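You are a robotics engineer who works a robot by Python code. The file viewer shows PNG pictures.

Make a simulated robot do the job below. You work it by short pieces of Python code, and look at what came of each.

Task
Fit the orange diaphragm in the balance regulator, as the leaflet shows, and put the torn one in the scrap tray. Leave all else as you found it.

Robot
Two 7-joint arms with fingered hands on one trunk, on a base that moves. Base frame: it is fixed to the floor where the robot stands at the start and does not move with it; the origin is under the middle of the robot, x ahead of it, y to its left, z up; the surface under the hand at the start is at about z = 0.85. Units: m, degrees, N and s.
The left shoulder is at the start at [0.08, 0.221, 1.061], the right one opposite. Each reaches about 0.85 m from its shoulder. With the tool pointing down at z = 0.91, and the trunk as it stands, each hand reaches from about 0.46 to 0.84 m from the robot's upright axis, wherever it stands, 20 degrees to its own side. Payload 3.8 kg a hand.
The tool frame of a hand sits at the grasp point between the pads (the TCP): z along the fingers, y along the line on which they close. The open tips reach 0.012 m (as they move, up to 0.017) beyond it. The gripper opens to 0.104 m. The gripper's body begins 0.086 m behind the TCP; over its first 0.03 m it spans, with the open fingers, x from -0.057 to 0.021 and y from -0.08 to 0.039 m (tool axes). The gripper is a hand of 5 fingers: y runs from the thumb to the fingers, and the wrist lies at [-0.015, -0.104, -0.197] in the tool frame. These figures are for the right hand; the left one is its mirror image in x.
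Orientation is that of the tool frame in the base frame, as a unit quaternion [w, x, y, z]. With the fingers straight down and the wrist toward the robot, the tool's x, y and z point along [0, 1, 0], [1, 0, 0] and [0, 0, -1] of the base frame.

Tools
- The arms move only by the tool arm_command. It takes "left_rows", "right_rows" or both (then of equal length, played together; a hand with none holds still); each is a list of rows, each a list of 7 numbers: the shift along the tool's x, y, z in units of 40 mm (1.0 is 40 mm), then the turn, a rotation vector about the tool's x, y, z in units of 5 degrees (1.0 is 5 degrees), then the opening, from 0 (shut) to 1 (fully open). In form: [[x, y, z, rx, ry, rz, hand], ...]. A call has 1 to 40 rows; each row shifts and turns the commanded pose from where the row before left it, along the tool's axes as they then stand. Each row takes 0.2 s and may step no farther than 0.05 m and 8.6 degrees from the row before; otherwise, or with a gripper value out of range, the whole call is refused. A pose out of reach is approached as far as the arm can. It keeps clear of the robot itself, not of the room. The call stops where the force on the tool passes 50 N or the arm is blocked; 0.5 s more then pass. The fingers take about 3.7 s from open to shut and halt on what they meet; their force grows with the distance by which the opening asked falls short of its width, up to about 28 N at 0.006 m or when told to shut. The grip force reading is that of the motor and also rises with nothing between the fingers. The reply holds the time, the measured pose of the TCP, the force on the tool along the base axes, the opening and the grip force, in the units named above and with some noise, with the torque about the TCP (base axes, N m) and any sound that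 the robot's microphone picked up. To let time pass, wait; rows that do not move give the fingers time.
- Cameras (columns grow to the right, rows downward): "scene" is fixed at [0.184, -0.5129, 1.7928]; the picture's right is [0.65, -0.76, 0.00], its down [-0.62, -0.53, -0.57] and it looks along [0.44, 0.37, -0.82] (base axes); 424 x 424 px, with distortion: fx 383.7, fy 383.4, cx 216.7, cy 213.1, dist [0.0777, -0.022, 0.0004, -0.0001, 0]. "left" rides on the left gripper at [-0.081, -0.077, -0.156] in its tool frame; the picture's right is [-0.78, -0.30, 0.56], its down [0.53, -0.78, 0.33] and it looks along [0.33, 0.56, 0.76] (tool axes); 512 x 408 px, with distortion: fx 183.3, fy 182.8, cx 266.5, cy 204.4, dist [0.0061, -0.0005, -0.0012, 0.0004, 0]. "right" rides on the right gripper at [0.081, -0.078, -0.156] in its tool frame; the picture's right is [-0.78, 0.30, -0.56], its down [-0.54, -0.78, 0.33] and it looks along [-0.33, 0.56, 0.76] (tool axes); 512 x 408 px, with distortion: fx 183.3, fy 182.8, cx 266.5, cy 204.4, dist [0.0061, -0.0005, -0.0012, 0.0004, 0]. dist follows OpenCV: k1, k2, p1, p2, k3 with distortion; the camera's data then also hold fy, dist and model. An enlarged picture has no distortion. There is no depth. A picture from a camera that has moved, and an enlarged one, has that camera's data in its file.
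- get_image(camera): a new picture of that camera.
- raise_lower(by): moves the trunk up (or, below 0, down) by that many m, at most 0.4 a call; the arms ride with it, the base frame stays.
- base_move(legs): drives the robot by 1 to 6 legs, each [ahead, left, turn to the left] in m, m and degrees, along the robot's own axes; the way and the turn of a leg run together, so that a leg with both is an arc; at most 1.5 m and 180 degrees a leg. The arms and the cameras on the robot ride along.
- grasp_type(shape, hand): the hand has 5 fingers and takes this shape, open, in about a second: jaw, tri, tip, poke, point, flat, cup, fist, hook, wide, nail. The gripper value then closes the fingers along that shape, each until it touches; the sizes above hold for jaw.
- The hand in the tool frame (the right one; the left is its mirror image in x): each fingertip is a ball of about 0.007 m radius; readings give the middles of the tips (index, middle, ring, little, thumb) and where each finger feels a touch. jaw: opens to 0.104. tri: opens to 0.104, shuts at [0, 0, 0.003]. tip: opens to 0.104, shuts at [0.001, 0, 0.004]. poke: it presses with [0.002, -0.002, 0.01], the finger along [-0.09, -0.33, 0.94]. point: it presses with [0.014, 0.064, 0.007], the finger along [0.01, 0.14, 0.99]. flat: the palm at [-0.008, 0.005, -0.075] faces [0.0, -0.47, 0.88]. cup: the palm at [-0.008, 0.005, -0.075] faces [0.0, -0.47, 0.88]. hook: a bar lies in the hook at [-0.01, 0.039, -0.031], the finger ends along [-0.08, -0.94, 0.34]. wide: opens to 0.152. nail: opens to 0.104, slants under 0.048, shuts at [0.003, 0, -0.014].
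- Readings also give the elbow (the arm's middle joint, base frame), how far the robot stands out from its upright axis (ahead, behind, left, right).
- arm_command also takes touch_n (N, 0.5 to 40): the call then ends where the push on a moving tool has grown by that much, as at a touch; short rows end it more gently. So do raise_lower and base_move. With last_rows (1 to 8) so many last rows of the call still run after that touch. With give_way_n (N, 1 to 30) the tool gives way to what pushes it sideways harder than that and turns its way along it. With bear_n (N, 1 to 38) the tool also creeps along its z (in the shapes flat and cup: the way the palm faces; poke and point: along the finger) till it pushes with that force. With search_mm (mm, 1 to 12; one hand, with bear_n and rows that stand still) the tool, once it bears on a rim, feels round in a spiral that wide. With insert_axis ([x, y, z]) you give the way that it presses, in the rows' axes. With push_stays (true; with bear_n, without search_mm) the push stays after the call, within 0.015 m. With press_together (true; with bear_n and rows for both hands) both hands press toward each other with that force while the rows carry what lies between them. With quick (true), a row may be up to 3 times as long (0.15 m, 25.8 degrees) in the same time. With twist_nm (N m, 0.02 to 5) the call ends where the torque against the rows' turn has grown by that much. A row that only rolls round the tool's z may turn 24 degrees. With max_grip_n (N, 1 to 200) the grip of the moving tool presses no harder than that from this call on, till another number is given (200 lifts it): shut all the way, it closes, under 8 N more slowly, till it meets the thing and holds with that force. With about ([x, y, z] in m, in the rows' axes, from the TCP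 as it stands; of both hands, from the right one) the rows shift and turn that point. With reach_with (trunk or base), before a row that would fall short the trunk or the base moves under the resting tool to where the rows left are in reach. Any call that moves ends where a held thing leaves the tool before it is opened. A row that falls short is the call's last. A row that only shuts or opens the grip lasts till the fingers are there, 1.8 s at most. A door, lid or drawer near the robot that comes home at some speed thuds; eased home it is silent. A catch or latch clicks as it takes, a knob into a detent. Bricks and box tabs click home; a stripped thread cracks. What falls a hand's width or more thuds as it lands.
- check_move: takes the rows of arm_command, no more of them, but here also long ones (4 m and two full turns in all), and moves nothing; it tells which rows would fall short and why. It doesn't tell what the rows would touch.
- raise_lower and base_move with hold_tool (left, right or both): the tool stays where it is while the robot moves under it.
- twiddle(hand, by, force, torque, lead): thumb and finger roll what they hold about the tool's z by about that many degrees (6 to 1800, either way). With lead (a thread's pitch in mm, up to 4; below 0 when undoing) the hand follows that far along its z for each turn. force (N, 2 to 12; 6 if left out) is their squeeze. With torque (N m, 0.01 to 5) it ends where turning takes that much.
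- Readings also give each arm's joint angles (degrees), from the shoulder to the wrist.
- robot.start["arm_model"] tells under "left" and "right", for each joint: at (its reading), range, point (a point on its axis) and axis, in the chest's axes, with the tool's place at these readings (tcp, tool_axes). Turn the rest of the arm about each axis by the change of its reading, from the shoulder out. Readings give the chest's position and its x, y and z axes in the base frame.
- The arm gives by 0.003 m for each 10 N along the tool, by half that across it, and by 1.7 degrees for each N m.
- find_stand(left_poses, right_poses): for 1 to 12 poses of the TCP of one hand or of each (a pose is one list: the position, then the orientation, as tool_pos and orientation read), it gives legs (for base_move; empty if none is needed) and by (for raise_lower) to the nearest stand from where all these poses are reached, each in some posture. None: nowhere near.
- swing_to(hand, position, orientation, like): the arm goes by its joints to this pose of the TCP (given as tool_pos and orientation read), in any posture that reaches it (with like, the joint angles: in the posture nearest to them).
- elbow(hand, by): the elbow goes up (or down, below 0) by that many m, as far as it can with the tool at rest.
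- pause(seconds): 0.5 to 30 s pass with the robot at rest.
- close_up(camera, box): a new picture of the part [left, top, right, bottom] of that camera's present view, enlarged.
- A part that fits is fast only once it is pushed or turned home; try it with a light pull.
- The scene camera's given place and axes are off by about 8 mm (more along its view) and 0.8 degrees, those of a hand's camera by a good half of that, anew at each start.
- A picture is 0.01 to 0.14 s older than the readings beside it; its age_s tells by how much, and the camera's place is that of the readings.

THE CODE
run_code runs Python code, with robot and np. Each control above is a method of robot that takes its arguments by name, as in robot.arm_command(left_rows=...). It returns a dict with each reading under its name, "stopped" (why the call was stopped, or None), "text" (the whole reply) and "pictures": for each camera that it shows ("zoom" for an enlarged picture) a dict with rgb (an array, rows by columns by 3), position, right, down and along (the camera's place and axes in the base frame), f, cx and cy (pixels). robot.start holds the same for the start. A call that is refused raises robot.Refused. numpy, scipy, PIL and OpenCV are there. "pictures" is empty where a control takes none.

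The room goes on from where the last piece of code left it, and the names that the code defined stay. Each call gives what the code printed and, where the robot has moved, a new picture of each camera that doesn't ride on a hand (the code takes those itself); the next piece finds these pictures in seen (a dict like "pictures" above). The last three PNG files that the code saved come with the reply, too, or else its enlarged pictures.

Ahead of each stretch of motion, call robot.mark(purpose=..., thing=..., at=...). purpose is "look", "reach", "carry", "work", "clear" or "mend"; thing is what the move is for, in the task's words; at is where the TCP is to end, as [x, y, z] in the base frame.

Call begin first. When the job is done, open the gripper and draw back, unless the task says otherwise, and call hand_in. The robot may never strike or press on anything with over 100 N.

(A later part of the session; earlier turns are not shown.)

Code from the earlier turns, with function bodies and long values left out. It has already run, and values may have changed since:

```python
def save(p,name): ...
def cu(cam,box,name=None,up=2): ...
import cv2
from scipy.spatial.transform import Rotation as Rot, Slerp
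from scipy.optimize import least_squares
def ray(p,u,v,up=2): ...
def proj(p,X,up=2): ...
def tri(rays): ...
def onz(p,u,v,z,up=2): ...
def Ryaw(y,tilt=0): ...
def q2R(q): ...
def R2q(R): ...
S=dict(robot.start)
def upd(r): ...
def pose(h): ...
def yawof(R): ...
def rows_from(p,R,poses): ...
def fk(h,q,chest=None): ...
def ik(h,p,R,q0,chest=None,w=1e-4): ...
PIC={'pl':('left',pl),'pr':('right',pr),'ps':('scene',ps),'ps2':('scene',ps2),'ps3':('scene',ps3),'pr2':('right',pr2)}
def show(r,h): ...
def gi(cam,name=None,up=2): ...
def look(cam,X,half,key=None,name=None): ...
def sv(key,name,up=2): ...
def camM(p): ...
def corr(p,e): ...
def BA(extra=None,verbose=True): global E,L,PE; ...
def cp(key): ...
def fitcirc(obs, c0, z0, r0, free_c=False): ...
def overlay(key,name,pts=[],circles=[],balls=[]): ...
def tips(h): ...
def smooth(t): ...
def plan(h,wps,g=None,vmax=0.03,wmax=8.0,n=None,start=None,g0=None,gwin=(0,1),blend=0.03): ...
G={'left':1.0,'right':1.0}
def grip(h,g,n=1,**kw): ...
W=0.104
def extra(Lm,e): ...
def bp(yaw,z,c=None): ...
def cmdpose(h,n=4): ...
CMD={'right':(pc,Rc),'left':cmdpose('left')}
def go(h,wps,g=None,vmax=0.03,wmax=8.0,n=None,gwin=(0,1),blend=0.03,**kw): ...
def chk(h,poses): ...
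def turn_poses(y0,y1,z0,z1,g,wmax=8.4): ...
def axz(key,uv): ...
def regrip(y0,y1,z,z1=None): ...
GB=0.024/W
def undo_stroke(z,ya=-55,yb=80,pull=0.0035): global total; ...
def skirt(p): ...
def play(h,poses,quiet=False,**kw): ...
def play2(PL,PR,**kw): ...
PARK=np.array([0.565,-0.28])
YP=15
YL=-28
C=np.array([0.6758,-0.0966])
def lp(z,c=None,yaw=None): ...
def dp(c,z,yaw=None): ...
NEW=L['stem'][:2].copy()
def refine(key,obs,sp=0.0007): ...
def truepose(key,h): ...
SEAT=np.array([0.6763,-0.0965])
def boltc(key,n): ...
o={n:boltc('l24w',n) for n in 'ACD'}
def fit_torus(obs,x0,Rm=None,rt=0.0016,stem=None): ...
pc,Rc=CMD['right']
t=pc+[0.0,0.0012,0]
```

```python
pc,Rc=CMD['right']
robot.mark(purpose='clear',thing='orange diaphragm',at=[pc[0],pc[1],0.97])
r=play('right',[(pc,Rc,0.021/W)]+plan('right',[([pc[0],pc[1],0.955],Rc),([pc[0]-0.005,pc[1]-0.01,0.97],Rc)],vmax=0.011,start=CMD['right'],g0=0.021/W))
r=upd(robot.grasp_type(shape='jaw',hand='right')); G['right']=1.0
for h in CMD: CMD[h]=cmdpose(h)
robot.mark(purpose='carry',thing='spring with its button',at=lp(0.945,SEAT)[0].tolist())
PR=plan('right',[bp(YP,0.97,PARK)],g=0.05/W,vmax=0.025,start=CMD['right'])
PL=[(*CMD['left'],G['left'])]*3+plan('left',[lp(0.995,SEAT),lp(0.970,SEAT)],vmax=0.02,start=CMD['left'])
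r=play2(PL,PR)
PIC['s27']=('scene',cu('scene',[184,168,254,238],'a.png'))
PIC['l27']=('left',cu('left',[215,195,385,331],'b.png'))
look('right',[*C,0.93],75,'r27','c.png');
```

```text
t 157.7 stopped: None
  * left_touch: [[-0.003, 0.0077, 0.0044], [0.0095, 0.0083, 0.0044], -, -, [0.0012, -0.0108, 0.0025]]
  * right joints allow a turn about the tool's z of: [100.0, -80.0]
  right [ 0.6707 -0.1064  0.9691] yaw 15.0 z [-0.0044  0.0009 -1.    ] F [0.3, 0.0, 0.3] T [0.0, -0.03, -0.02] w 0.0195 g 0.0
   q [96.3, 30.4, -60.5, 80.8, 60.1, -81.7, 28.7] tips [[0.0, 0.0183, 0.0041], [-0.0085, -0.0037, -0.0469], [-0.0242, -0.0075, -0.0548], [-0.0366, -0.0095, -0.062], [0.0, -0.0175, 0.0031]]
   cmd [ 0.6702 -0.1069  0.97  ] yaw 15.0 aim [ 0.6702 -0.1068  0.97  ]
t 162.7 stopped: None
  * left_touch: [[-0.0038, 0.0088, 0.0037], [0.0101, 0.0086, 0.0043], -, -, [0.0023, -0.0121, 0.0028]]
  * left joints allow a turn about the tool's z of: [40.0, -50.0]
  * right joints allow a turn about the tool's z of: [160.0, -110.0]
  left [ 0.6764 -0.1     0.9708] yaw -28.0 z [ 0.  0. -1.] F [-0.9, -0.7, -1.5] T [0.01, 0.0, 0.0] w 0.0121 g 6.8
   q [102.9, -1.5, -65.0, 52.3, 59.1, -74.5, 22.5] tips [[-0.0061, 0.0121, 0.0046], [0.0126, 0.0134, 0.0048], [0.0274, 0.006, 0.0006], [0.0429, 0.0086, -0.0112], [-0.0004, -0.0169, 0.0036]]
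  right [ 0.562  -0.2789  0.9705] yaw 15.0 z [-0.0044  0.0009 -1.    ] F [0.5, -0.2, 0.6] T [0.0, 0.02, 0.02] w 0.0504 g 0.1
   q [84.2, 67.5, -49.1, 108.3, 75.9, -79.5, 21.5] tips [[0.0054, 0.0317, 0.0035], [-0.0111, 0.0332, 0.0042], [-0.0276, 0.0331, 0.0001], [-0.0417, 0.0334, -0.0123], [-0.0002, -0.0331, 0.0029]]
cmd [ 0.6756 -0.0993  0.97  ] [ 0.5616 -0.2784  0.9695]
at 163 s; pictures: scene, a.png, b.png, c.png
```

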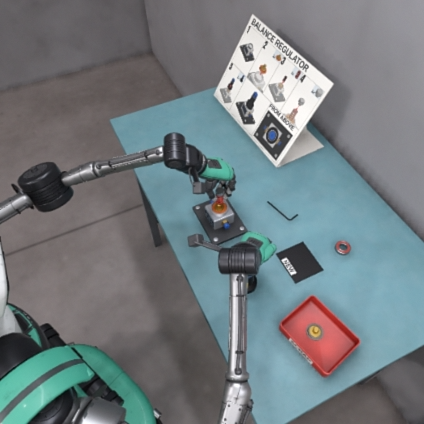

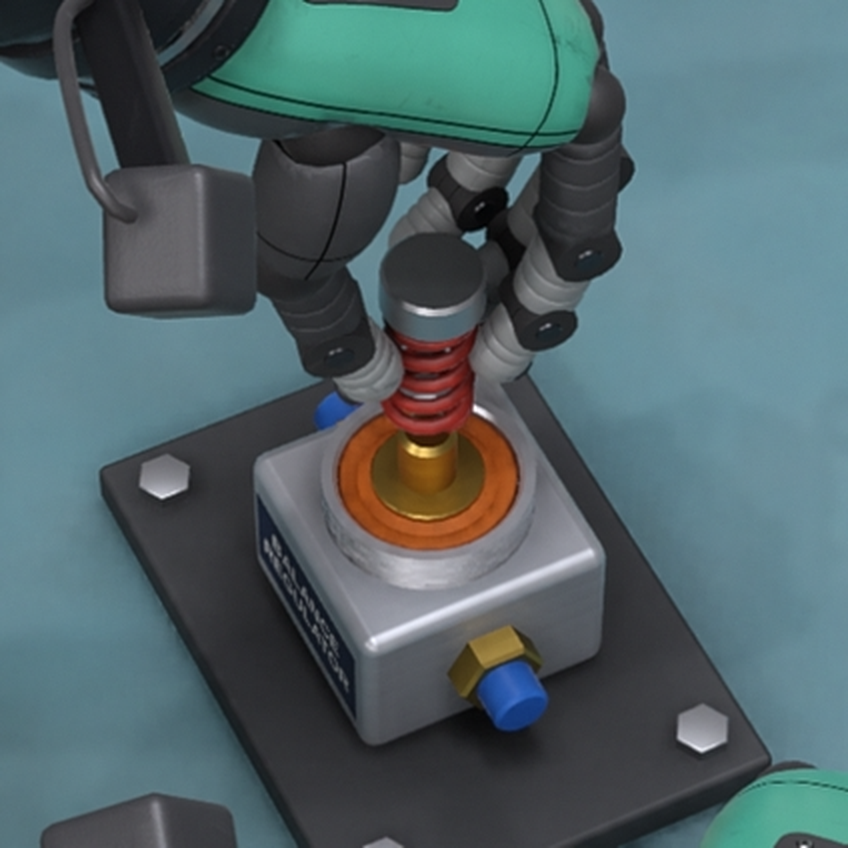

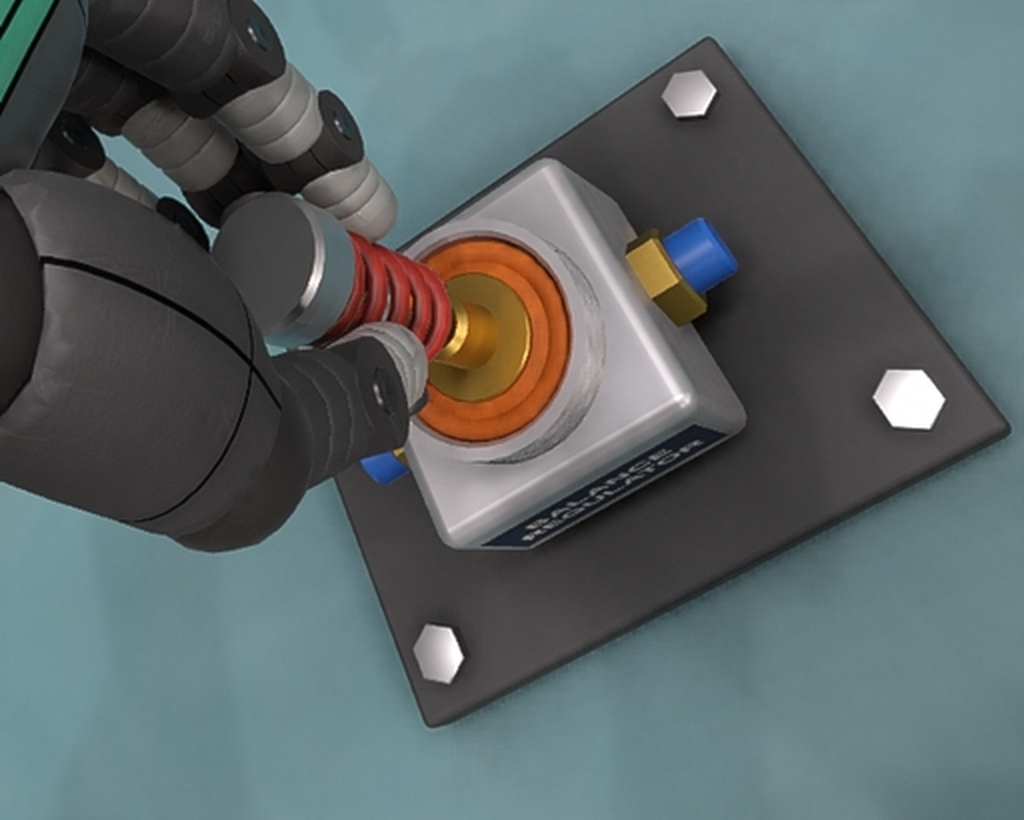

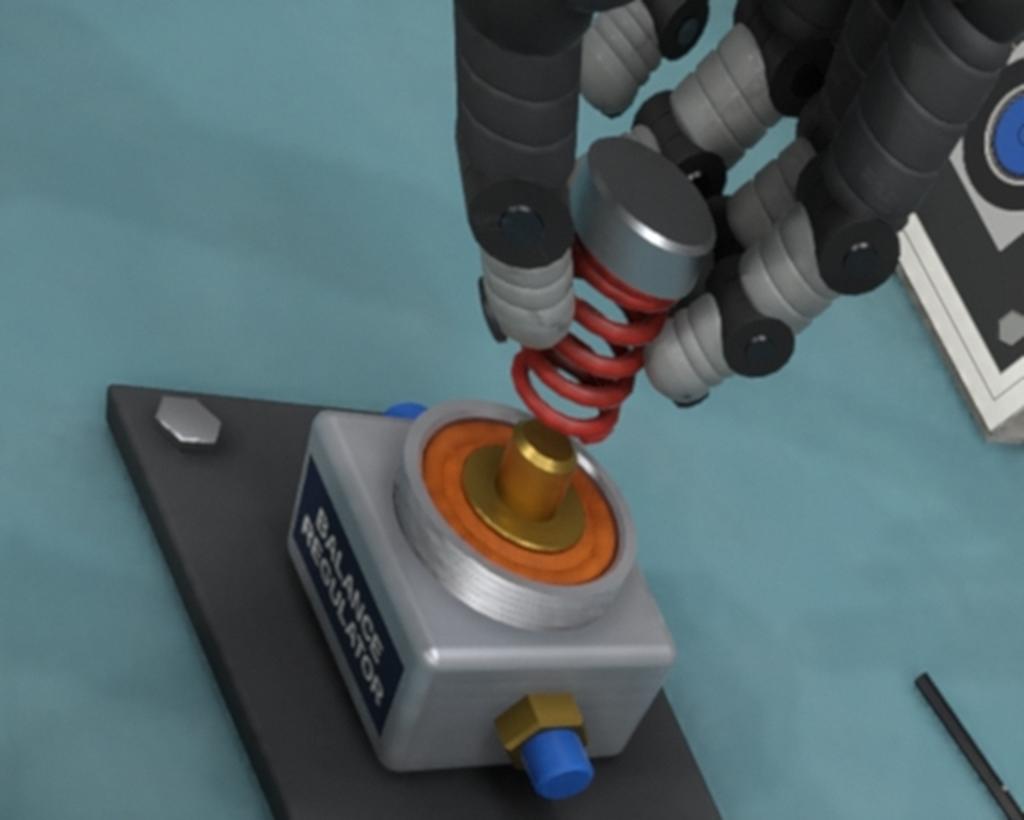

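```python
PE['s27']=np.zeros(6)
print(refine('s27',dict(B=(702,727),D=(165,476))))
print(refine('l27',{n:boltc('l27',n) for n in 'BCD'}))
b=fitcirc([(cp('s27'),[(371,473),(485,473),(428,519)]),(cp('l27'),[(527,333),(472,273),(472,400)])],C,0.92,0.013,True); print('brass',b)
STEM=b[0][2:4]
L['st2']=np.r_[STEM,0.9318]; L['br2']=np.r_[STEM,0.916]
print(refine('r27',dict(D=(188,420),st2=(544,440),br2=(524,499))))
bt=tri([ray(cp('s27'),433,271),ray(cp('r27'),650,194),ray(cp('l27'),264,262)]); print('button top',bt)
sb=tri([ray(cp('s27'),428,400),ray(cp('r27'),566,394)]); print('spring bottom ring',sb)
def ring(c,z): return (c[0],c[1],z,0.0105)
print(fit_torus([(cp('s27'),[(383,402),(473,402),(428,437)]),(cp('l27'),[(453,318),(440,353),(437,276)]),(cp('r27'),[(512,370),(545,422),(619,413)])],[*STEM,0.943],Rm=0.009,rt=0.0016))
for k,n in [('s27','a.png'),('l27','b.png'),('r27','c.png')]:
    overlay(k,n,circles=[ring(STEM,0.9425),(*STEM,0.9897,0.0116),(*STEM,0.916,0.0132)])
```

```text
(np.float64(0.2), array([-0., -0.,  0.]), array([0.0055, 0.0008, 0.0266]))
(np.float64(0.6), array([-0.0007,  0.0004,  0.0005]), array([-0.0791,  0.0131,  0.0358]))
brass (array([ 0.9164,  0.0132,  0.6764, -0.0963]), np.float64(0.0003))
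(np.float64(2.3), array([0.    , 0.    , 0.0006]), array([ 0.1339, -0.1214,  0.106 ]))
button top (array([ 0.6781, -0.0963,  0.989 ]), [0.0009, 0.0003, 0.0007])
spring bottom ring (array([ 0.6756, -0.0968,  0.9456]), [0.0002, 0.0002])
(array([ 0.676 , -0.0963,  0.9466]), array([-1.5658, -8.0707]), np.float64(0.02), np.float64(0.0002817212204394978))
at 163 s; pictures: a.png, b.png, c.png
```

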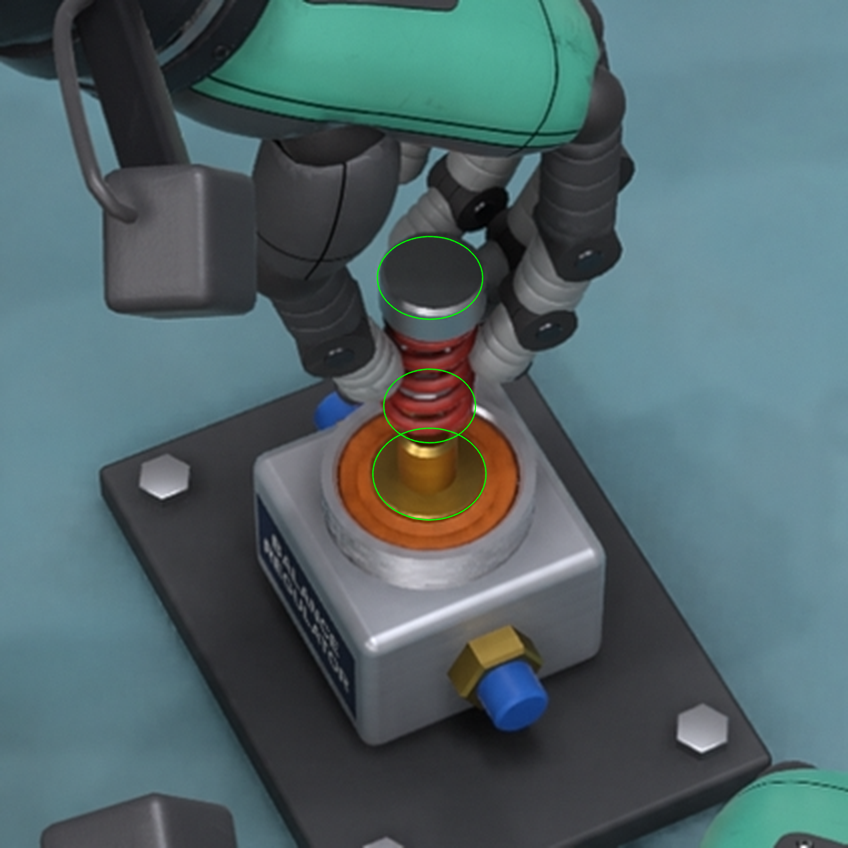

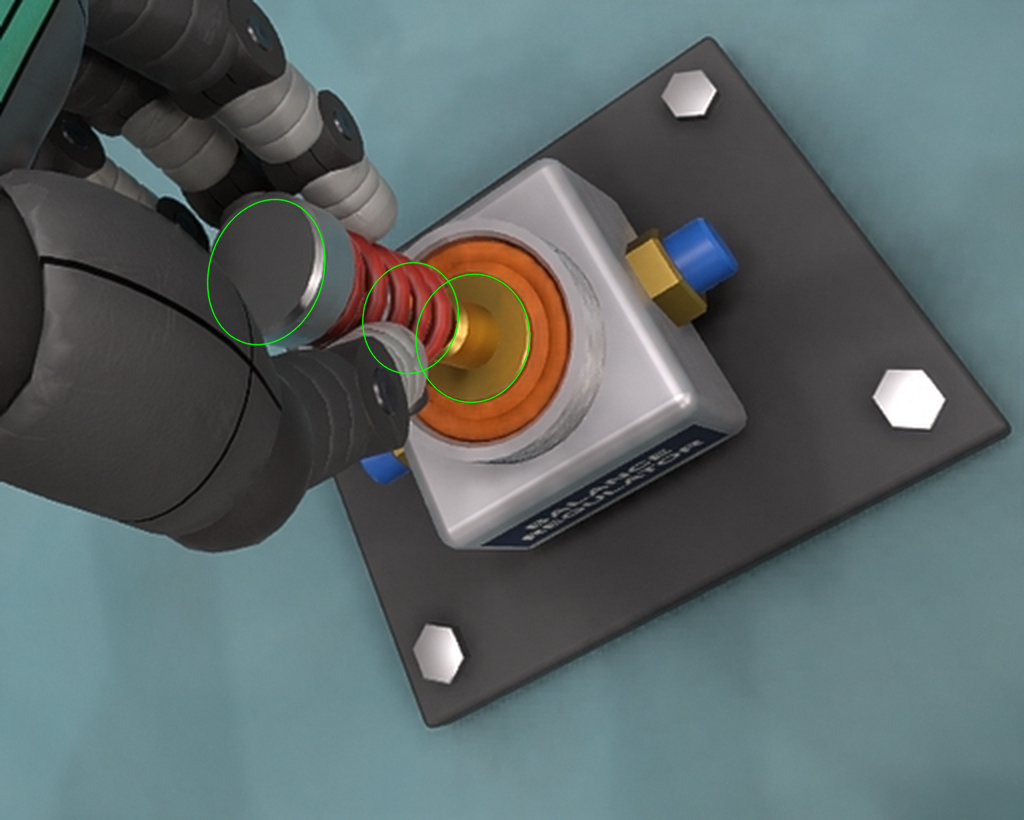

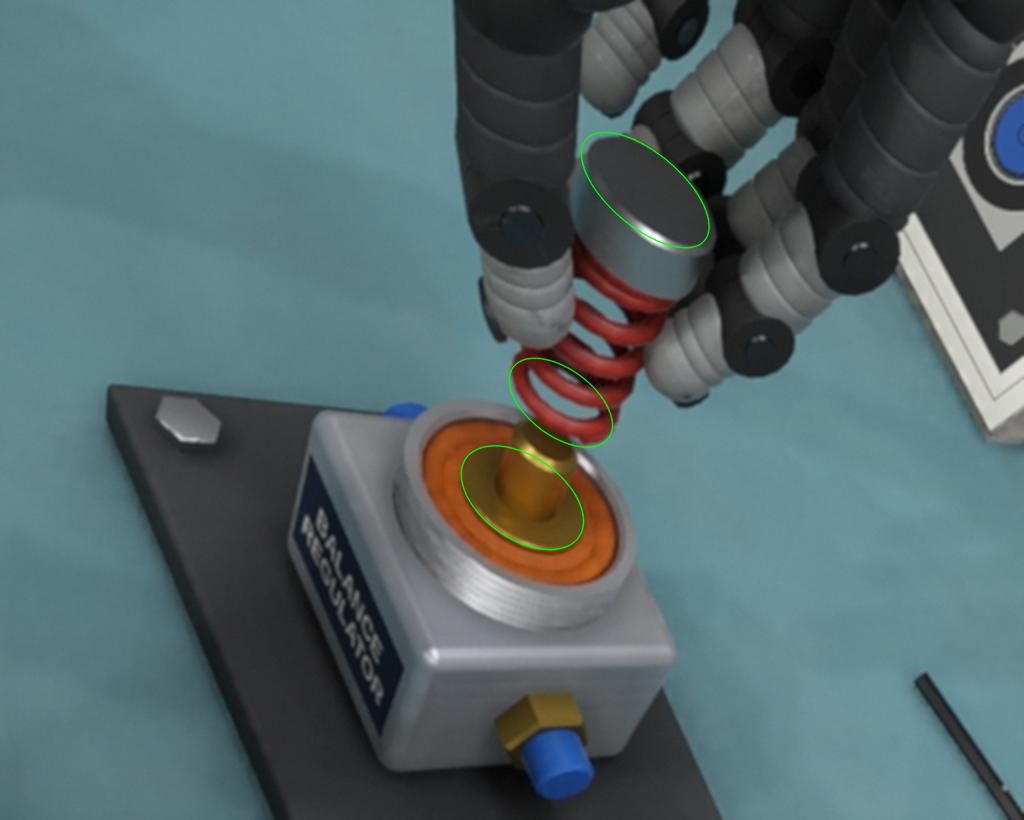

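```python
pc,Rc=CMD['left']
robot.mark(purpose='carry',thing='spring with its button',at=[pc[0],pc[1],0.9445])
r=go('left',[([pc[0],pc[1],0.9415],Ryaw(YL))],vmax=0.003,touch_n=3.0)
PIC['s28']=('scene',cu('scene',[180,168,260,248],'a.png'))
look('right',[*C,0.93],60,'r28','c.png');
```

```text
t 165.7 stopped: stopped in row 12 (left hand): the force on the tool changed by as much as was asked; the commanded pose now lies on the row's line, as far along as the tool got
  * left_touch: [[-0.0034, 0.0079, 0.0044], [0.0094, 0.0087, 0.0053], -, -, [0.0023, -0.0122, 0.0026]]
  * left joints allow a turn about the tool's z of: [40.0, -50.0]
  * stopped in row 12 (left hand): the force on the tool changed by as much as was asked; the commanded pose now lies on the row's line, as far along as the tool got
  left [ 0.6746 -0.1003  0.945 ] yaw -28.0 z [ 0.  0. -1.] F [0.2, 1.0, 1.8] T [0.02, -0.02, -0.01] w 0.0125 g 6.1
   q [100.0, -0.4, -65.8, 54.6, 57.5, -72.9, 23.5] tips [[-0.0061, 0.0121, 0.0046], [0.0113, 0.0129, 0.0052], [0.0274, 0.006, 0.0006], [0.0429, 0.0086, -0.0112], [-0.0002, -0.0176, 0.0027]]
   cmd [ 0.6756 -0.0994  0.9445] yaw -28.0 aim [ 0.6756 -0.0993  0.9415]
at 166 s; pictures: scene, a.png, c.png
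```

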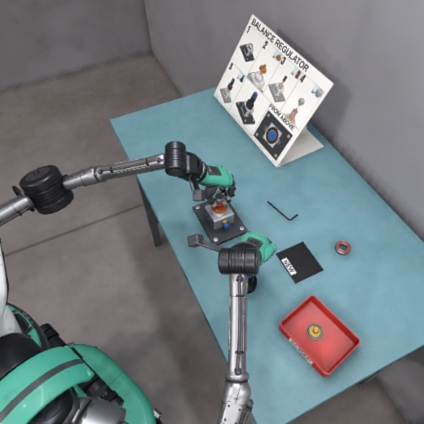

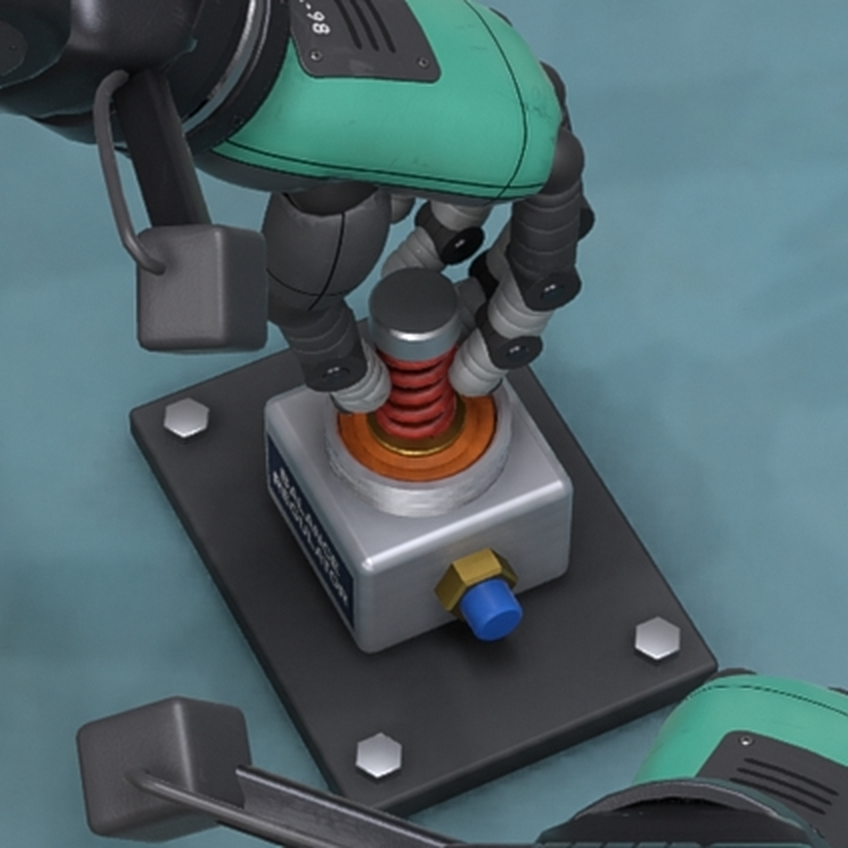

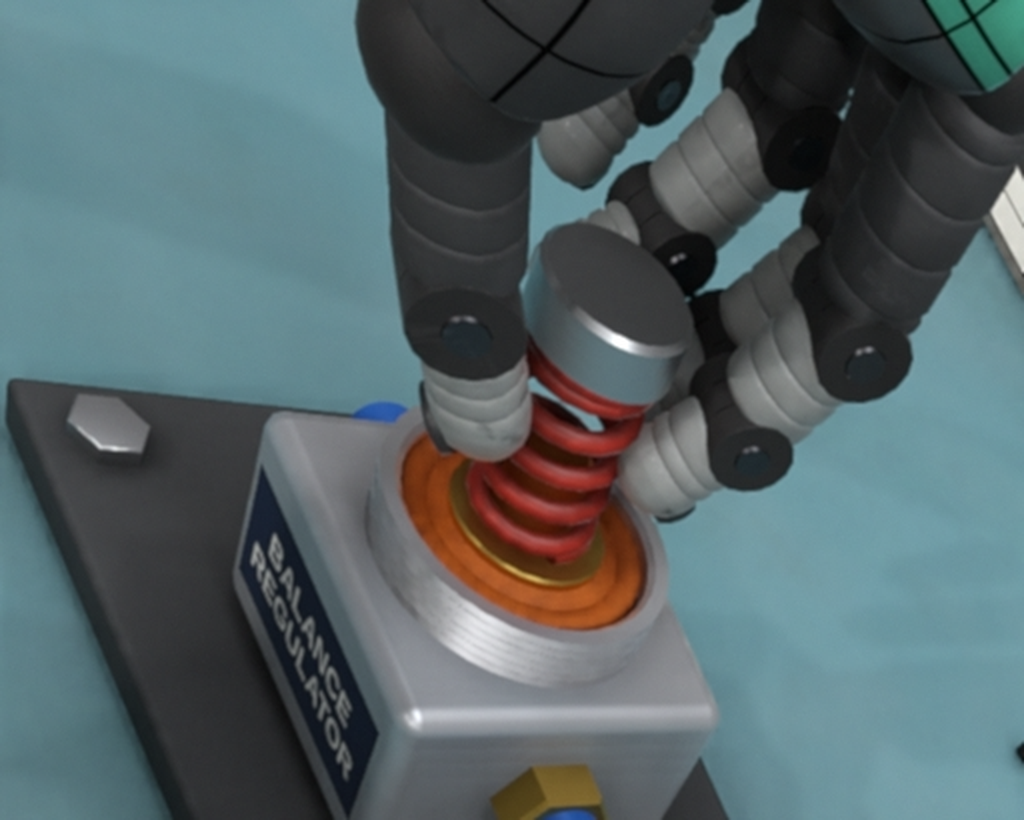

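```python
b1=onz(cp('s22'),67,237,0.9345); print('bonnet by scene',b1)
BON=np.array([0.5664,-0.2796])
assert np.linalg.norm(b1[:2]-BON)<0.004
BON=(BON*2+b1[:2])/3
OFF=np.array([-0.0026,0.001,0])
pc,Rc=CMD['left']
AWAY=np.array([0.66,0.175,1.01])
robot.mark(purpose='clear',thing='spring with its button',at=AWAY.tolist())
r=grip('left',0.044/W)
robot.mark(purpose='reach',thing='bonnet of the balance regulator',at=bp(YP,0.9035,BON)[0].tolist())
PL=plan('left',[([pc[0],pc[1],1.005],Rc),(AWAY,Ryaw(YL))],vmax=0.022,blend=0.025,start=CMD['left'])
PR=[(*CMD['right'],G['right'])]*5+plan('right',[bp(YP,0.95,BON),bp(YP,0.9035,BON)],vmax=0.009,blend=0.01,start=CMD['right'])
r=play2(PL,PR)
PIC['s29']=('scene',cu('scene',[180,168,260,248],'a.png'))
look('left',[*C,0.92],65,'l29','b.png')
look('right',[*BON,0.89],70,'r29','c.png');
```

```text
bonnet by scene [ 0.5655 -0.2796  0.9345]
t 167.2 stopped: None
  * left_mean force: [-0.05, -0.18, 0.42]
  * right_mean force: [0.19, 0.03, -0.13]
  * left joints allow a turn about the tool's z of: [40.0, -50.0]
  left [ 0.6763 -0.1002  0.9441] yaw -28.0 z [ 0.  0. -1.] F [0.4, 0.3, 0.8] T [-0.01, -0.01, -0.02] w 0.0423 g 0.1
   q [99.9, -0.2, -65.8, 54.9, 57.5, -73.0, 23.7] tips [[-0.0059, 0.0291, 0.0044], [0.0114, 0.0291, 0.0037], [0.0267, 0.0283, -0.0005], [0.043, 0.0321, -0.0133], [-0.0005, -0.0313, 0.0032]]
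t 171.4 stopped: None
  * left joints allow a turn about the tool's z of: [60.0, -120.0]
  * right joints allow a turn about the tool's z of: [170.0, -170.0]
  left [0.6601 0.1752 1.0112] yaw -28.0 z [ 0.  0. -1.] F [-0.1, 0.4, -0.1] T [-0.01, 0.01, 0.01] w 0.0423 g 0.1
   q [98.1, 38.5, -55.4, 79.0, 73.4, -82.4, 7.1] tips [[-0.0059, 0.0291, 0.0044], [0.0114, 0.0291, 0.0037], [0.0267, 0.0283, -0.0005], [0.043, 0.0321, -0.0133], [-0.0005, -0.0313, 0.0032]]
  right [ 0.565  -0.2779  0.9044] yaw 15.0 z [-0.0044  0.0009 -1.    ] F [-0.5, 0.4, 0.7] T [0.0, 0.05, 0.01] w 0.0504 g 0.0
   q [76.2, 69.9, -51.4, 110.7, 71.6, -70.5, 22.8] tips [[0.0054, 0.0317, 0.0035], [-0.0111, 0.0332, 0.0042], [-0.0276, 0.0331, 0.0001], [-0.0417, 0.0334, -0.0123], [-0.0002, -0.0331, 0.0029]]
cmd [0.66   0.1751 1.0097] [ 0.5642 -0.2777  0.9036]
at 171 s; pictures: scene, a.png, b.png, c.png
```

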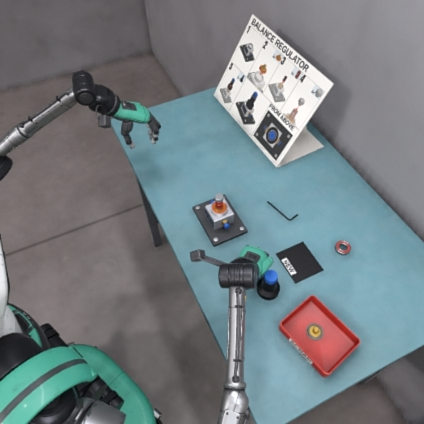

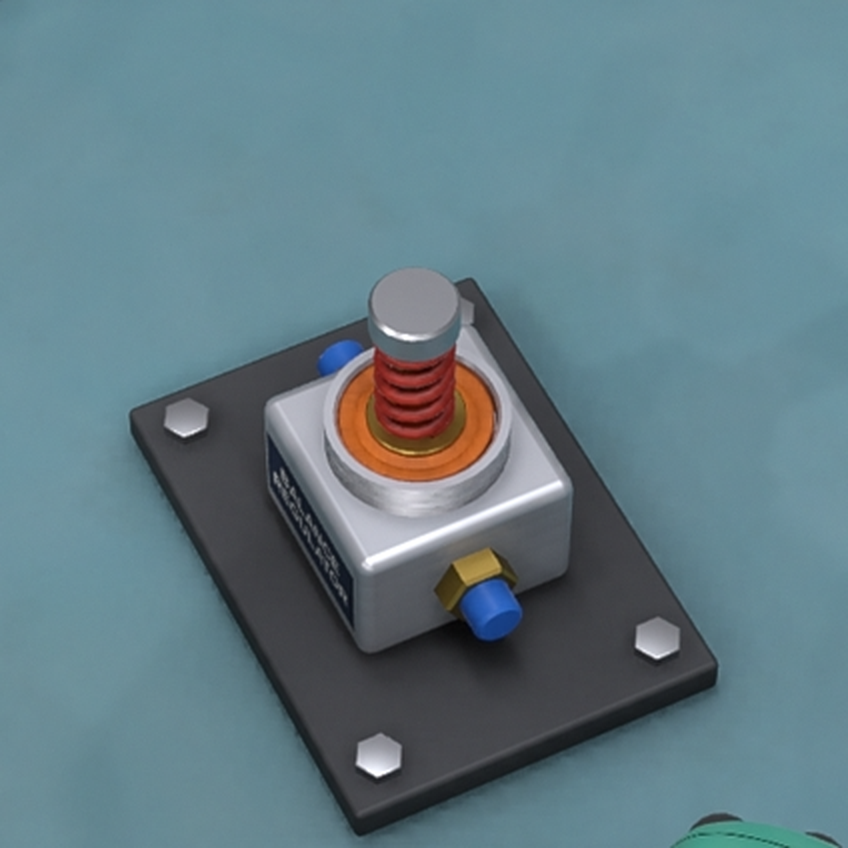

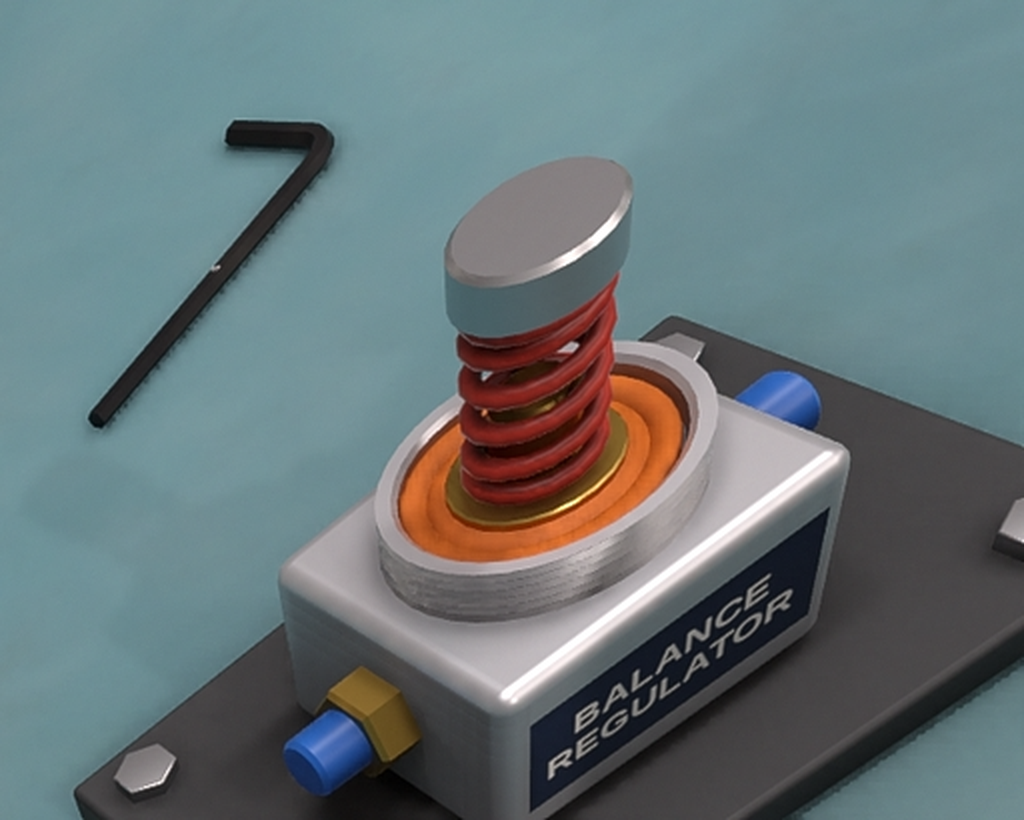

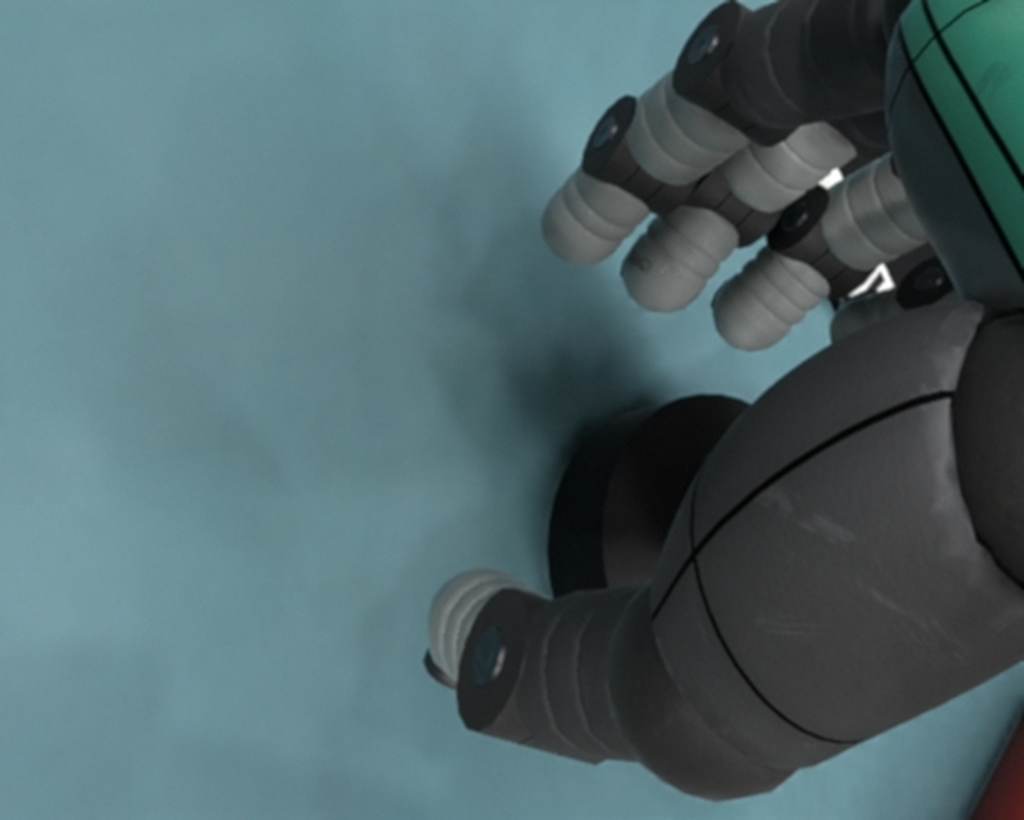

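```python
PIC['s30']=('scene',cu('scene',[232,245,302,315],'a.png'))
PIC['s30w']=('scene',cu('scene',[255,225,375,385],'b.png'))
gi('right','c.png')
print(S['text'])
```

```text
time: 171.4
left_tool_pos: [0.6601, 0.1752, 1.0112]
left_orientation: [0.0, 0.857, 0.515, 0.0]
left_contact_force: [-0.1, 0.4, -0.1]
left_torque: [-0.01, 0.01, 0.01]
left_grip_width: 0.0423
left_grasp_force: 0.1
left_shape: jaw
left_fingertips: [[-0.0059, 0.0291, 0.0044], [0.0114, 0.0291, 0.0037], [0.0267, 0.0283, -0.0005], [0.043, 0.0321, -0.0133], [-0.0005, -0.0313, 0.0032]]
left_joint angles: [98.1, 38.5, -55.4, 79.0, 73.4, -82.4, 7.1]
left_elbow: [0.323, 0.3853, 1.0544]
right_tool_pos: [0.565, -0.2779, 0.9044]
right_orientation: [-0.002, 0.609, 0.793, -0.001]
right_contact_force: [-0.5, 0.4, 0.7]
right_torque: [0.0, 0.05, 0.01]
right_grip_width: 0.0504
right_grasp_force: 0.0
right_shape: jaw
right_fingertips: [[0.0054, 0.0317, 0.0035], [-0.0111, 0.0332, 0.0042], [-0.0276, 0.0331, 0.0001], [-0.0417, 0.0334, -0.0123], [-0.0002, -0.0331, 0.0029]]
right_joint angles: [76.2, 69.9, -51.4, 110.7, 71.6, -70.5, 22.8]
right_elbow: [0.1966, -0.4878, 1.0219]
left joints allow a turn about the tool's z of: [60.0, -120.0]
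right joints allow a turn about the tool's z of: [170.0, -170.0]
trunk travel left (down, up): [-0.151, 0.306]
robot x, y, heading: [0.0014, -0.0002, -0.2]
stands out: [0.729, 0.321, 0.463, 0.562]
chest position: [0.041, 0.0003, 1.0712]
chest axes: [[0.9699, 0.0, -0.2434], [0.0, 1.0, 0.0], [0.2434, 0.0, 0.9699]]
at 171 s; pictures: a.png, b.png, c.png
```

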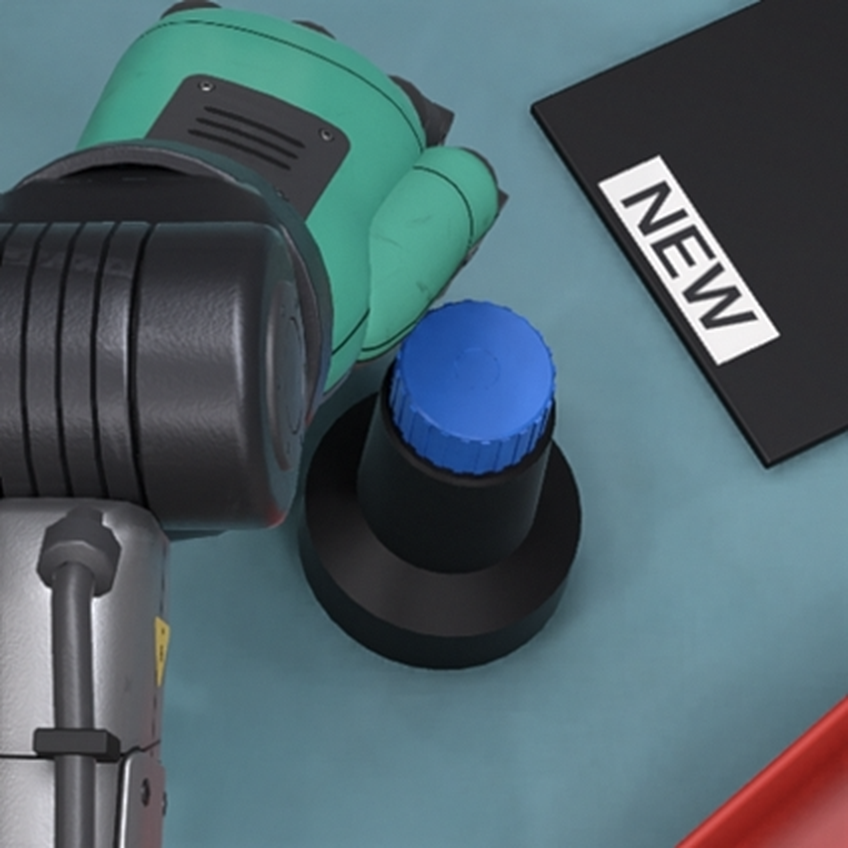

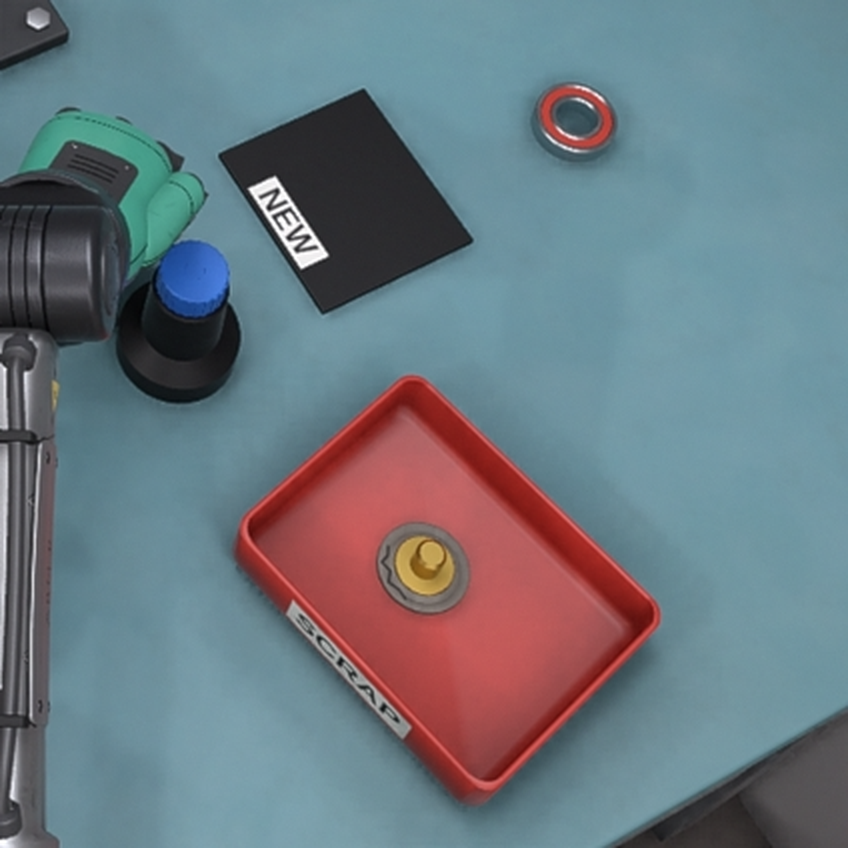

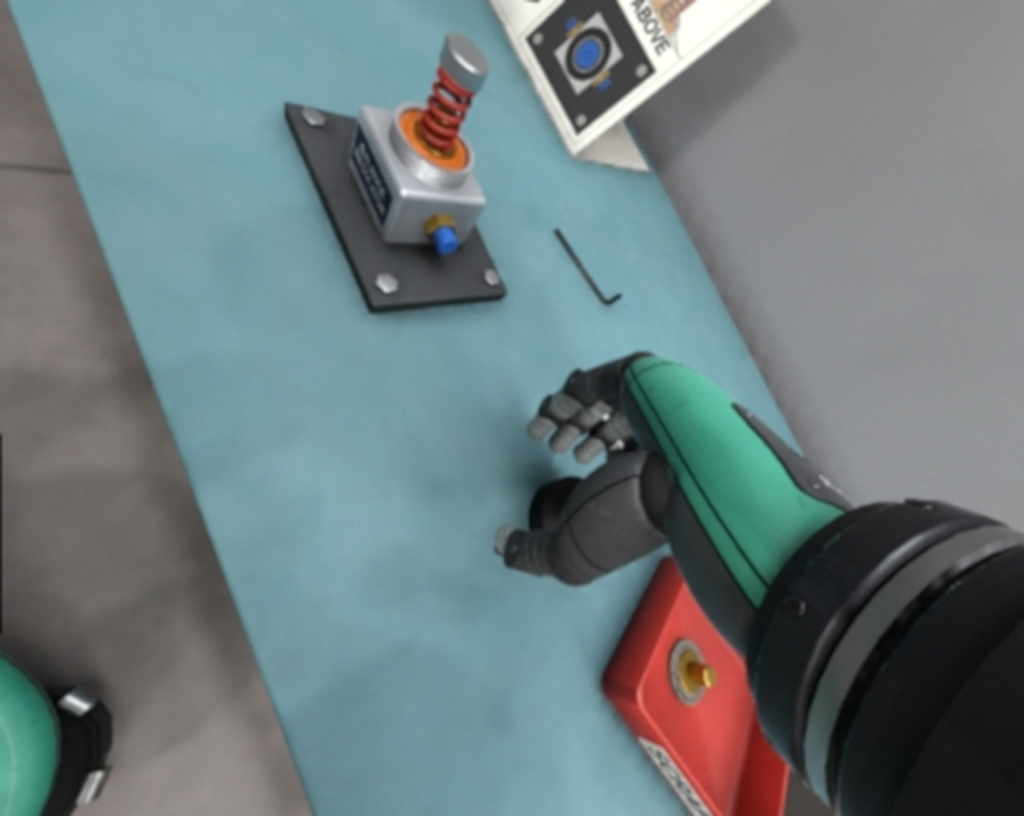

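```python
PE['s30']=np.zeros(6)
k=onz(cp('s30'),477,369,0.9345); print('knob',k)
sk=fitcirc([(cp('s30'),[(440,668),(340,630),(540,630)]),(cp('r29'),[(547,540),(560,475),(590,430)])],k[:2],0.85,0.029,True); print(sk)
print([np.linalg.norm(onz(cp('s30'),*uv,0.85)[:2]-k[:2]).round(4) for uv in [(440,668),(340,630),(540,630)]],[np.linalg.norm(onz(cp('r29'),*uv,0.85)[:2]-k[:2]).round(4) for uv in [(547,540),(560,475)]])
pc,Rc=CMD['right']; print(Rc.T@(k-pc))
print([np.linalg.norm((t-k)[:2]).round(4) for t in tips('right')])
```

```text
knob [ 0.5895 -0.3347  0.9345]
(array([ 0.8521,  0.0307,  0.5899, -0.334 ]), np.float64(0.0001))
[np.float64(0.0291), np.float64(0.0297), np.float64(0.0296)] [np.float64(0.0298), np.float64(0.0304)]
[-0.0616  0.0097 -0.0309]
[np.float64(0.0704), np.float64(0.0556), np.float64(0.0413), np.float64(0.0313), np.float64(0.0741)]
at 171 s; pictures: none, as the robot has not moved
```

```python
BON=np.array([0.5896,-0.3345])
pf,Rf=bp(YP,0.9035,BON)
robot.mark(purpose='mend',thing='bonnet of the balance regulator',at=pf.tolist())
pc,Rc=CMD['right']
r=go('right',[(pc+Rc@np.array([-0.006,0.009,0]),Rf),(pf,Rf)],g=0.056/W,vmax=0.011,blend=0.005)
look('right',[*BON,0.89],70,'r31','c.png')
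overlay('r31','c.png',circles=[(*BON,0.85,0.0295),(*BON,0.9345,0.0157)])
```

```text
t 173.3 stopped: None
  * right joints allow a turn about the tool's z of: [170.0, -100.0]
  right [ 0.589  -0.3318  0.9045] yaw 15.0 z [-0.0044  0.0009 -1.    ] F [0.9, -0.1, 0.4] T [0.0, 0.01, -0.01] w 0.0547 g 0.0
   q [75.7, 70.5, -49.7, 100.9, 76.1, -68.6, 11.8] tips [[0.0059, 0.0342, 0.0043], [-0.0118, 0.0347, 0.0037], [-0.0288, 0.0342, 0.0], [-0.0433, 0.0371, -0.012], [-0.0004, -0.0362, 0.0034]]
   cmd [ 0.5882 -0.3318  0.9038] yaw 15.0 aim [ 0.588  -0.3322  0.9035]
at 173 s; pictures: scene, c.png
```

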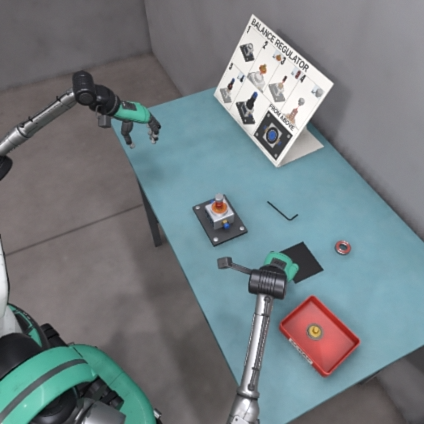

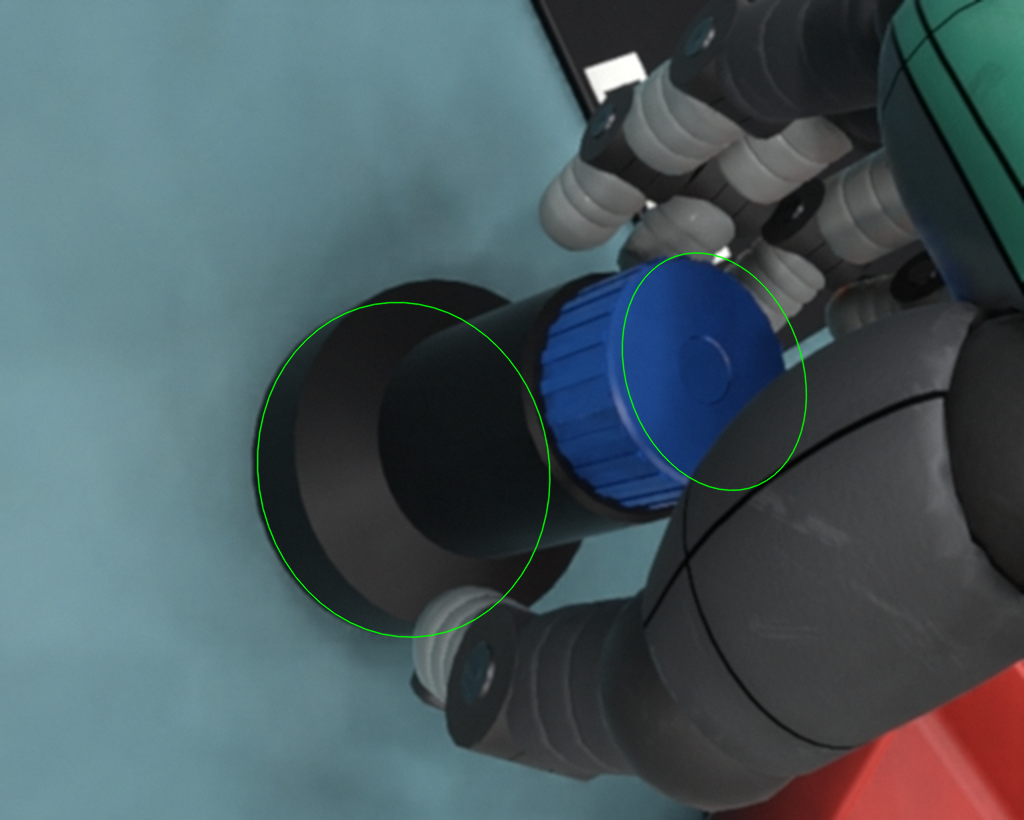

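```python
robot.mark(purpose='reach',thing='bonnet of the balance regulator',at=pf.tolist())
r=grip('right',GB,max_grip_n=200)
PIC['r32']=('right',cu('right',[170,200,320,320],'a.png'))
assert r['right_grasp_force']>10 and 0.024<r['right_grip_width']<0.033
CMD['right']=cmdpose('right')
C=np.array([0.6761,-0.0965]); OFF=np.array([-0.0026,0.0008,0])
robot.mark(purpose='carry',thing='bonnet of the balance regulator',at=bp(78,0.964)[0].tolist())
P=plan('right',[bp(22,0.96,BON),bp(50,1.04,BON+(C-BON)*0.5),bp(78,1.04),bp(78,1.028)],vmax=0.022,wmax=6,blend=0.04,start=CMD['right'])
chk('right',P)
r=play('right',P)
PIC['r33']=('right',cu('right',[170,200,320,320],'b.png'))
look('left',[*C,0.98],100,'l33','c.png');
```

```text
t 174.6 stopped: None
  * left_mean force: [-0.05, -0.13, -0.11]
  * right_mean force: [0.01, 0.39, 0.16]
  * right_touch: [[0.0041, 0.018, 0.0039], [-0.0088, 0.0188, 0.0041], -, -, [0.0007, -0.0149, 0.0012]]
  * right joints allow a turn about the tool's z of: [170.0, -100.0]
  right [ 0.5893 -0.3318  0.9041] yaw 15.0 z [-0.0044  0.0009 -1.    ] F [0.2, -0.4, 0.5] T [-0.03, 0.0, 0.0] w 0.0283 g 17.5
   q [75.6, 70.5, -49.7, 100.9, 76.0, -68.5, 11.8] tips [[0.0062, 0.0218, 0.0045], [-0.0111, 0.0234, 0.0038], [-0.0282, 0.0152, 0.0], [-0.0431, 0.0181, -0.0118], [-0.0002, -0.0208, 0.0017]]
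every row is in reach
t 178.8 stopped: None
  * right_touch: [[0.0046, 0.0169, 0.0041], [-0.0083, 0.0177, 0.0038], -, -, [0.0006, -0.0172, 0.0034]]
  * right joints allow a turn about the tool's z of: [150.0, 0.0]
  right [ 0.675  -0.0971  1.0276] yaw 77.8 z [ 0.0018 -0.0022 -1.    ] F [-0.3, 0.4, -0.8] T [-0.03, 0.01, 0.01] w 0.0276 g 16.5
   q [108.3, 12.7, -51.9, 34.5, 90.4, -94.2, -53.5] tips [[0.0065, 0.0215, 0.0038], [-0.0113, 0.0223, 0.0037], [-0.0282, 0.0152, 0.0], [-0.0431, 0.0181, -0.0118], [-0.0004, -0.0223, 0.0033]]
   cmd [ 0.6735 -0.0967  1.0279] yaw 78.0 aim [ 0.6734 -0.0967  1.028 ]
at 179 s; pictures: scene, a.png, b.png, c.png
```

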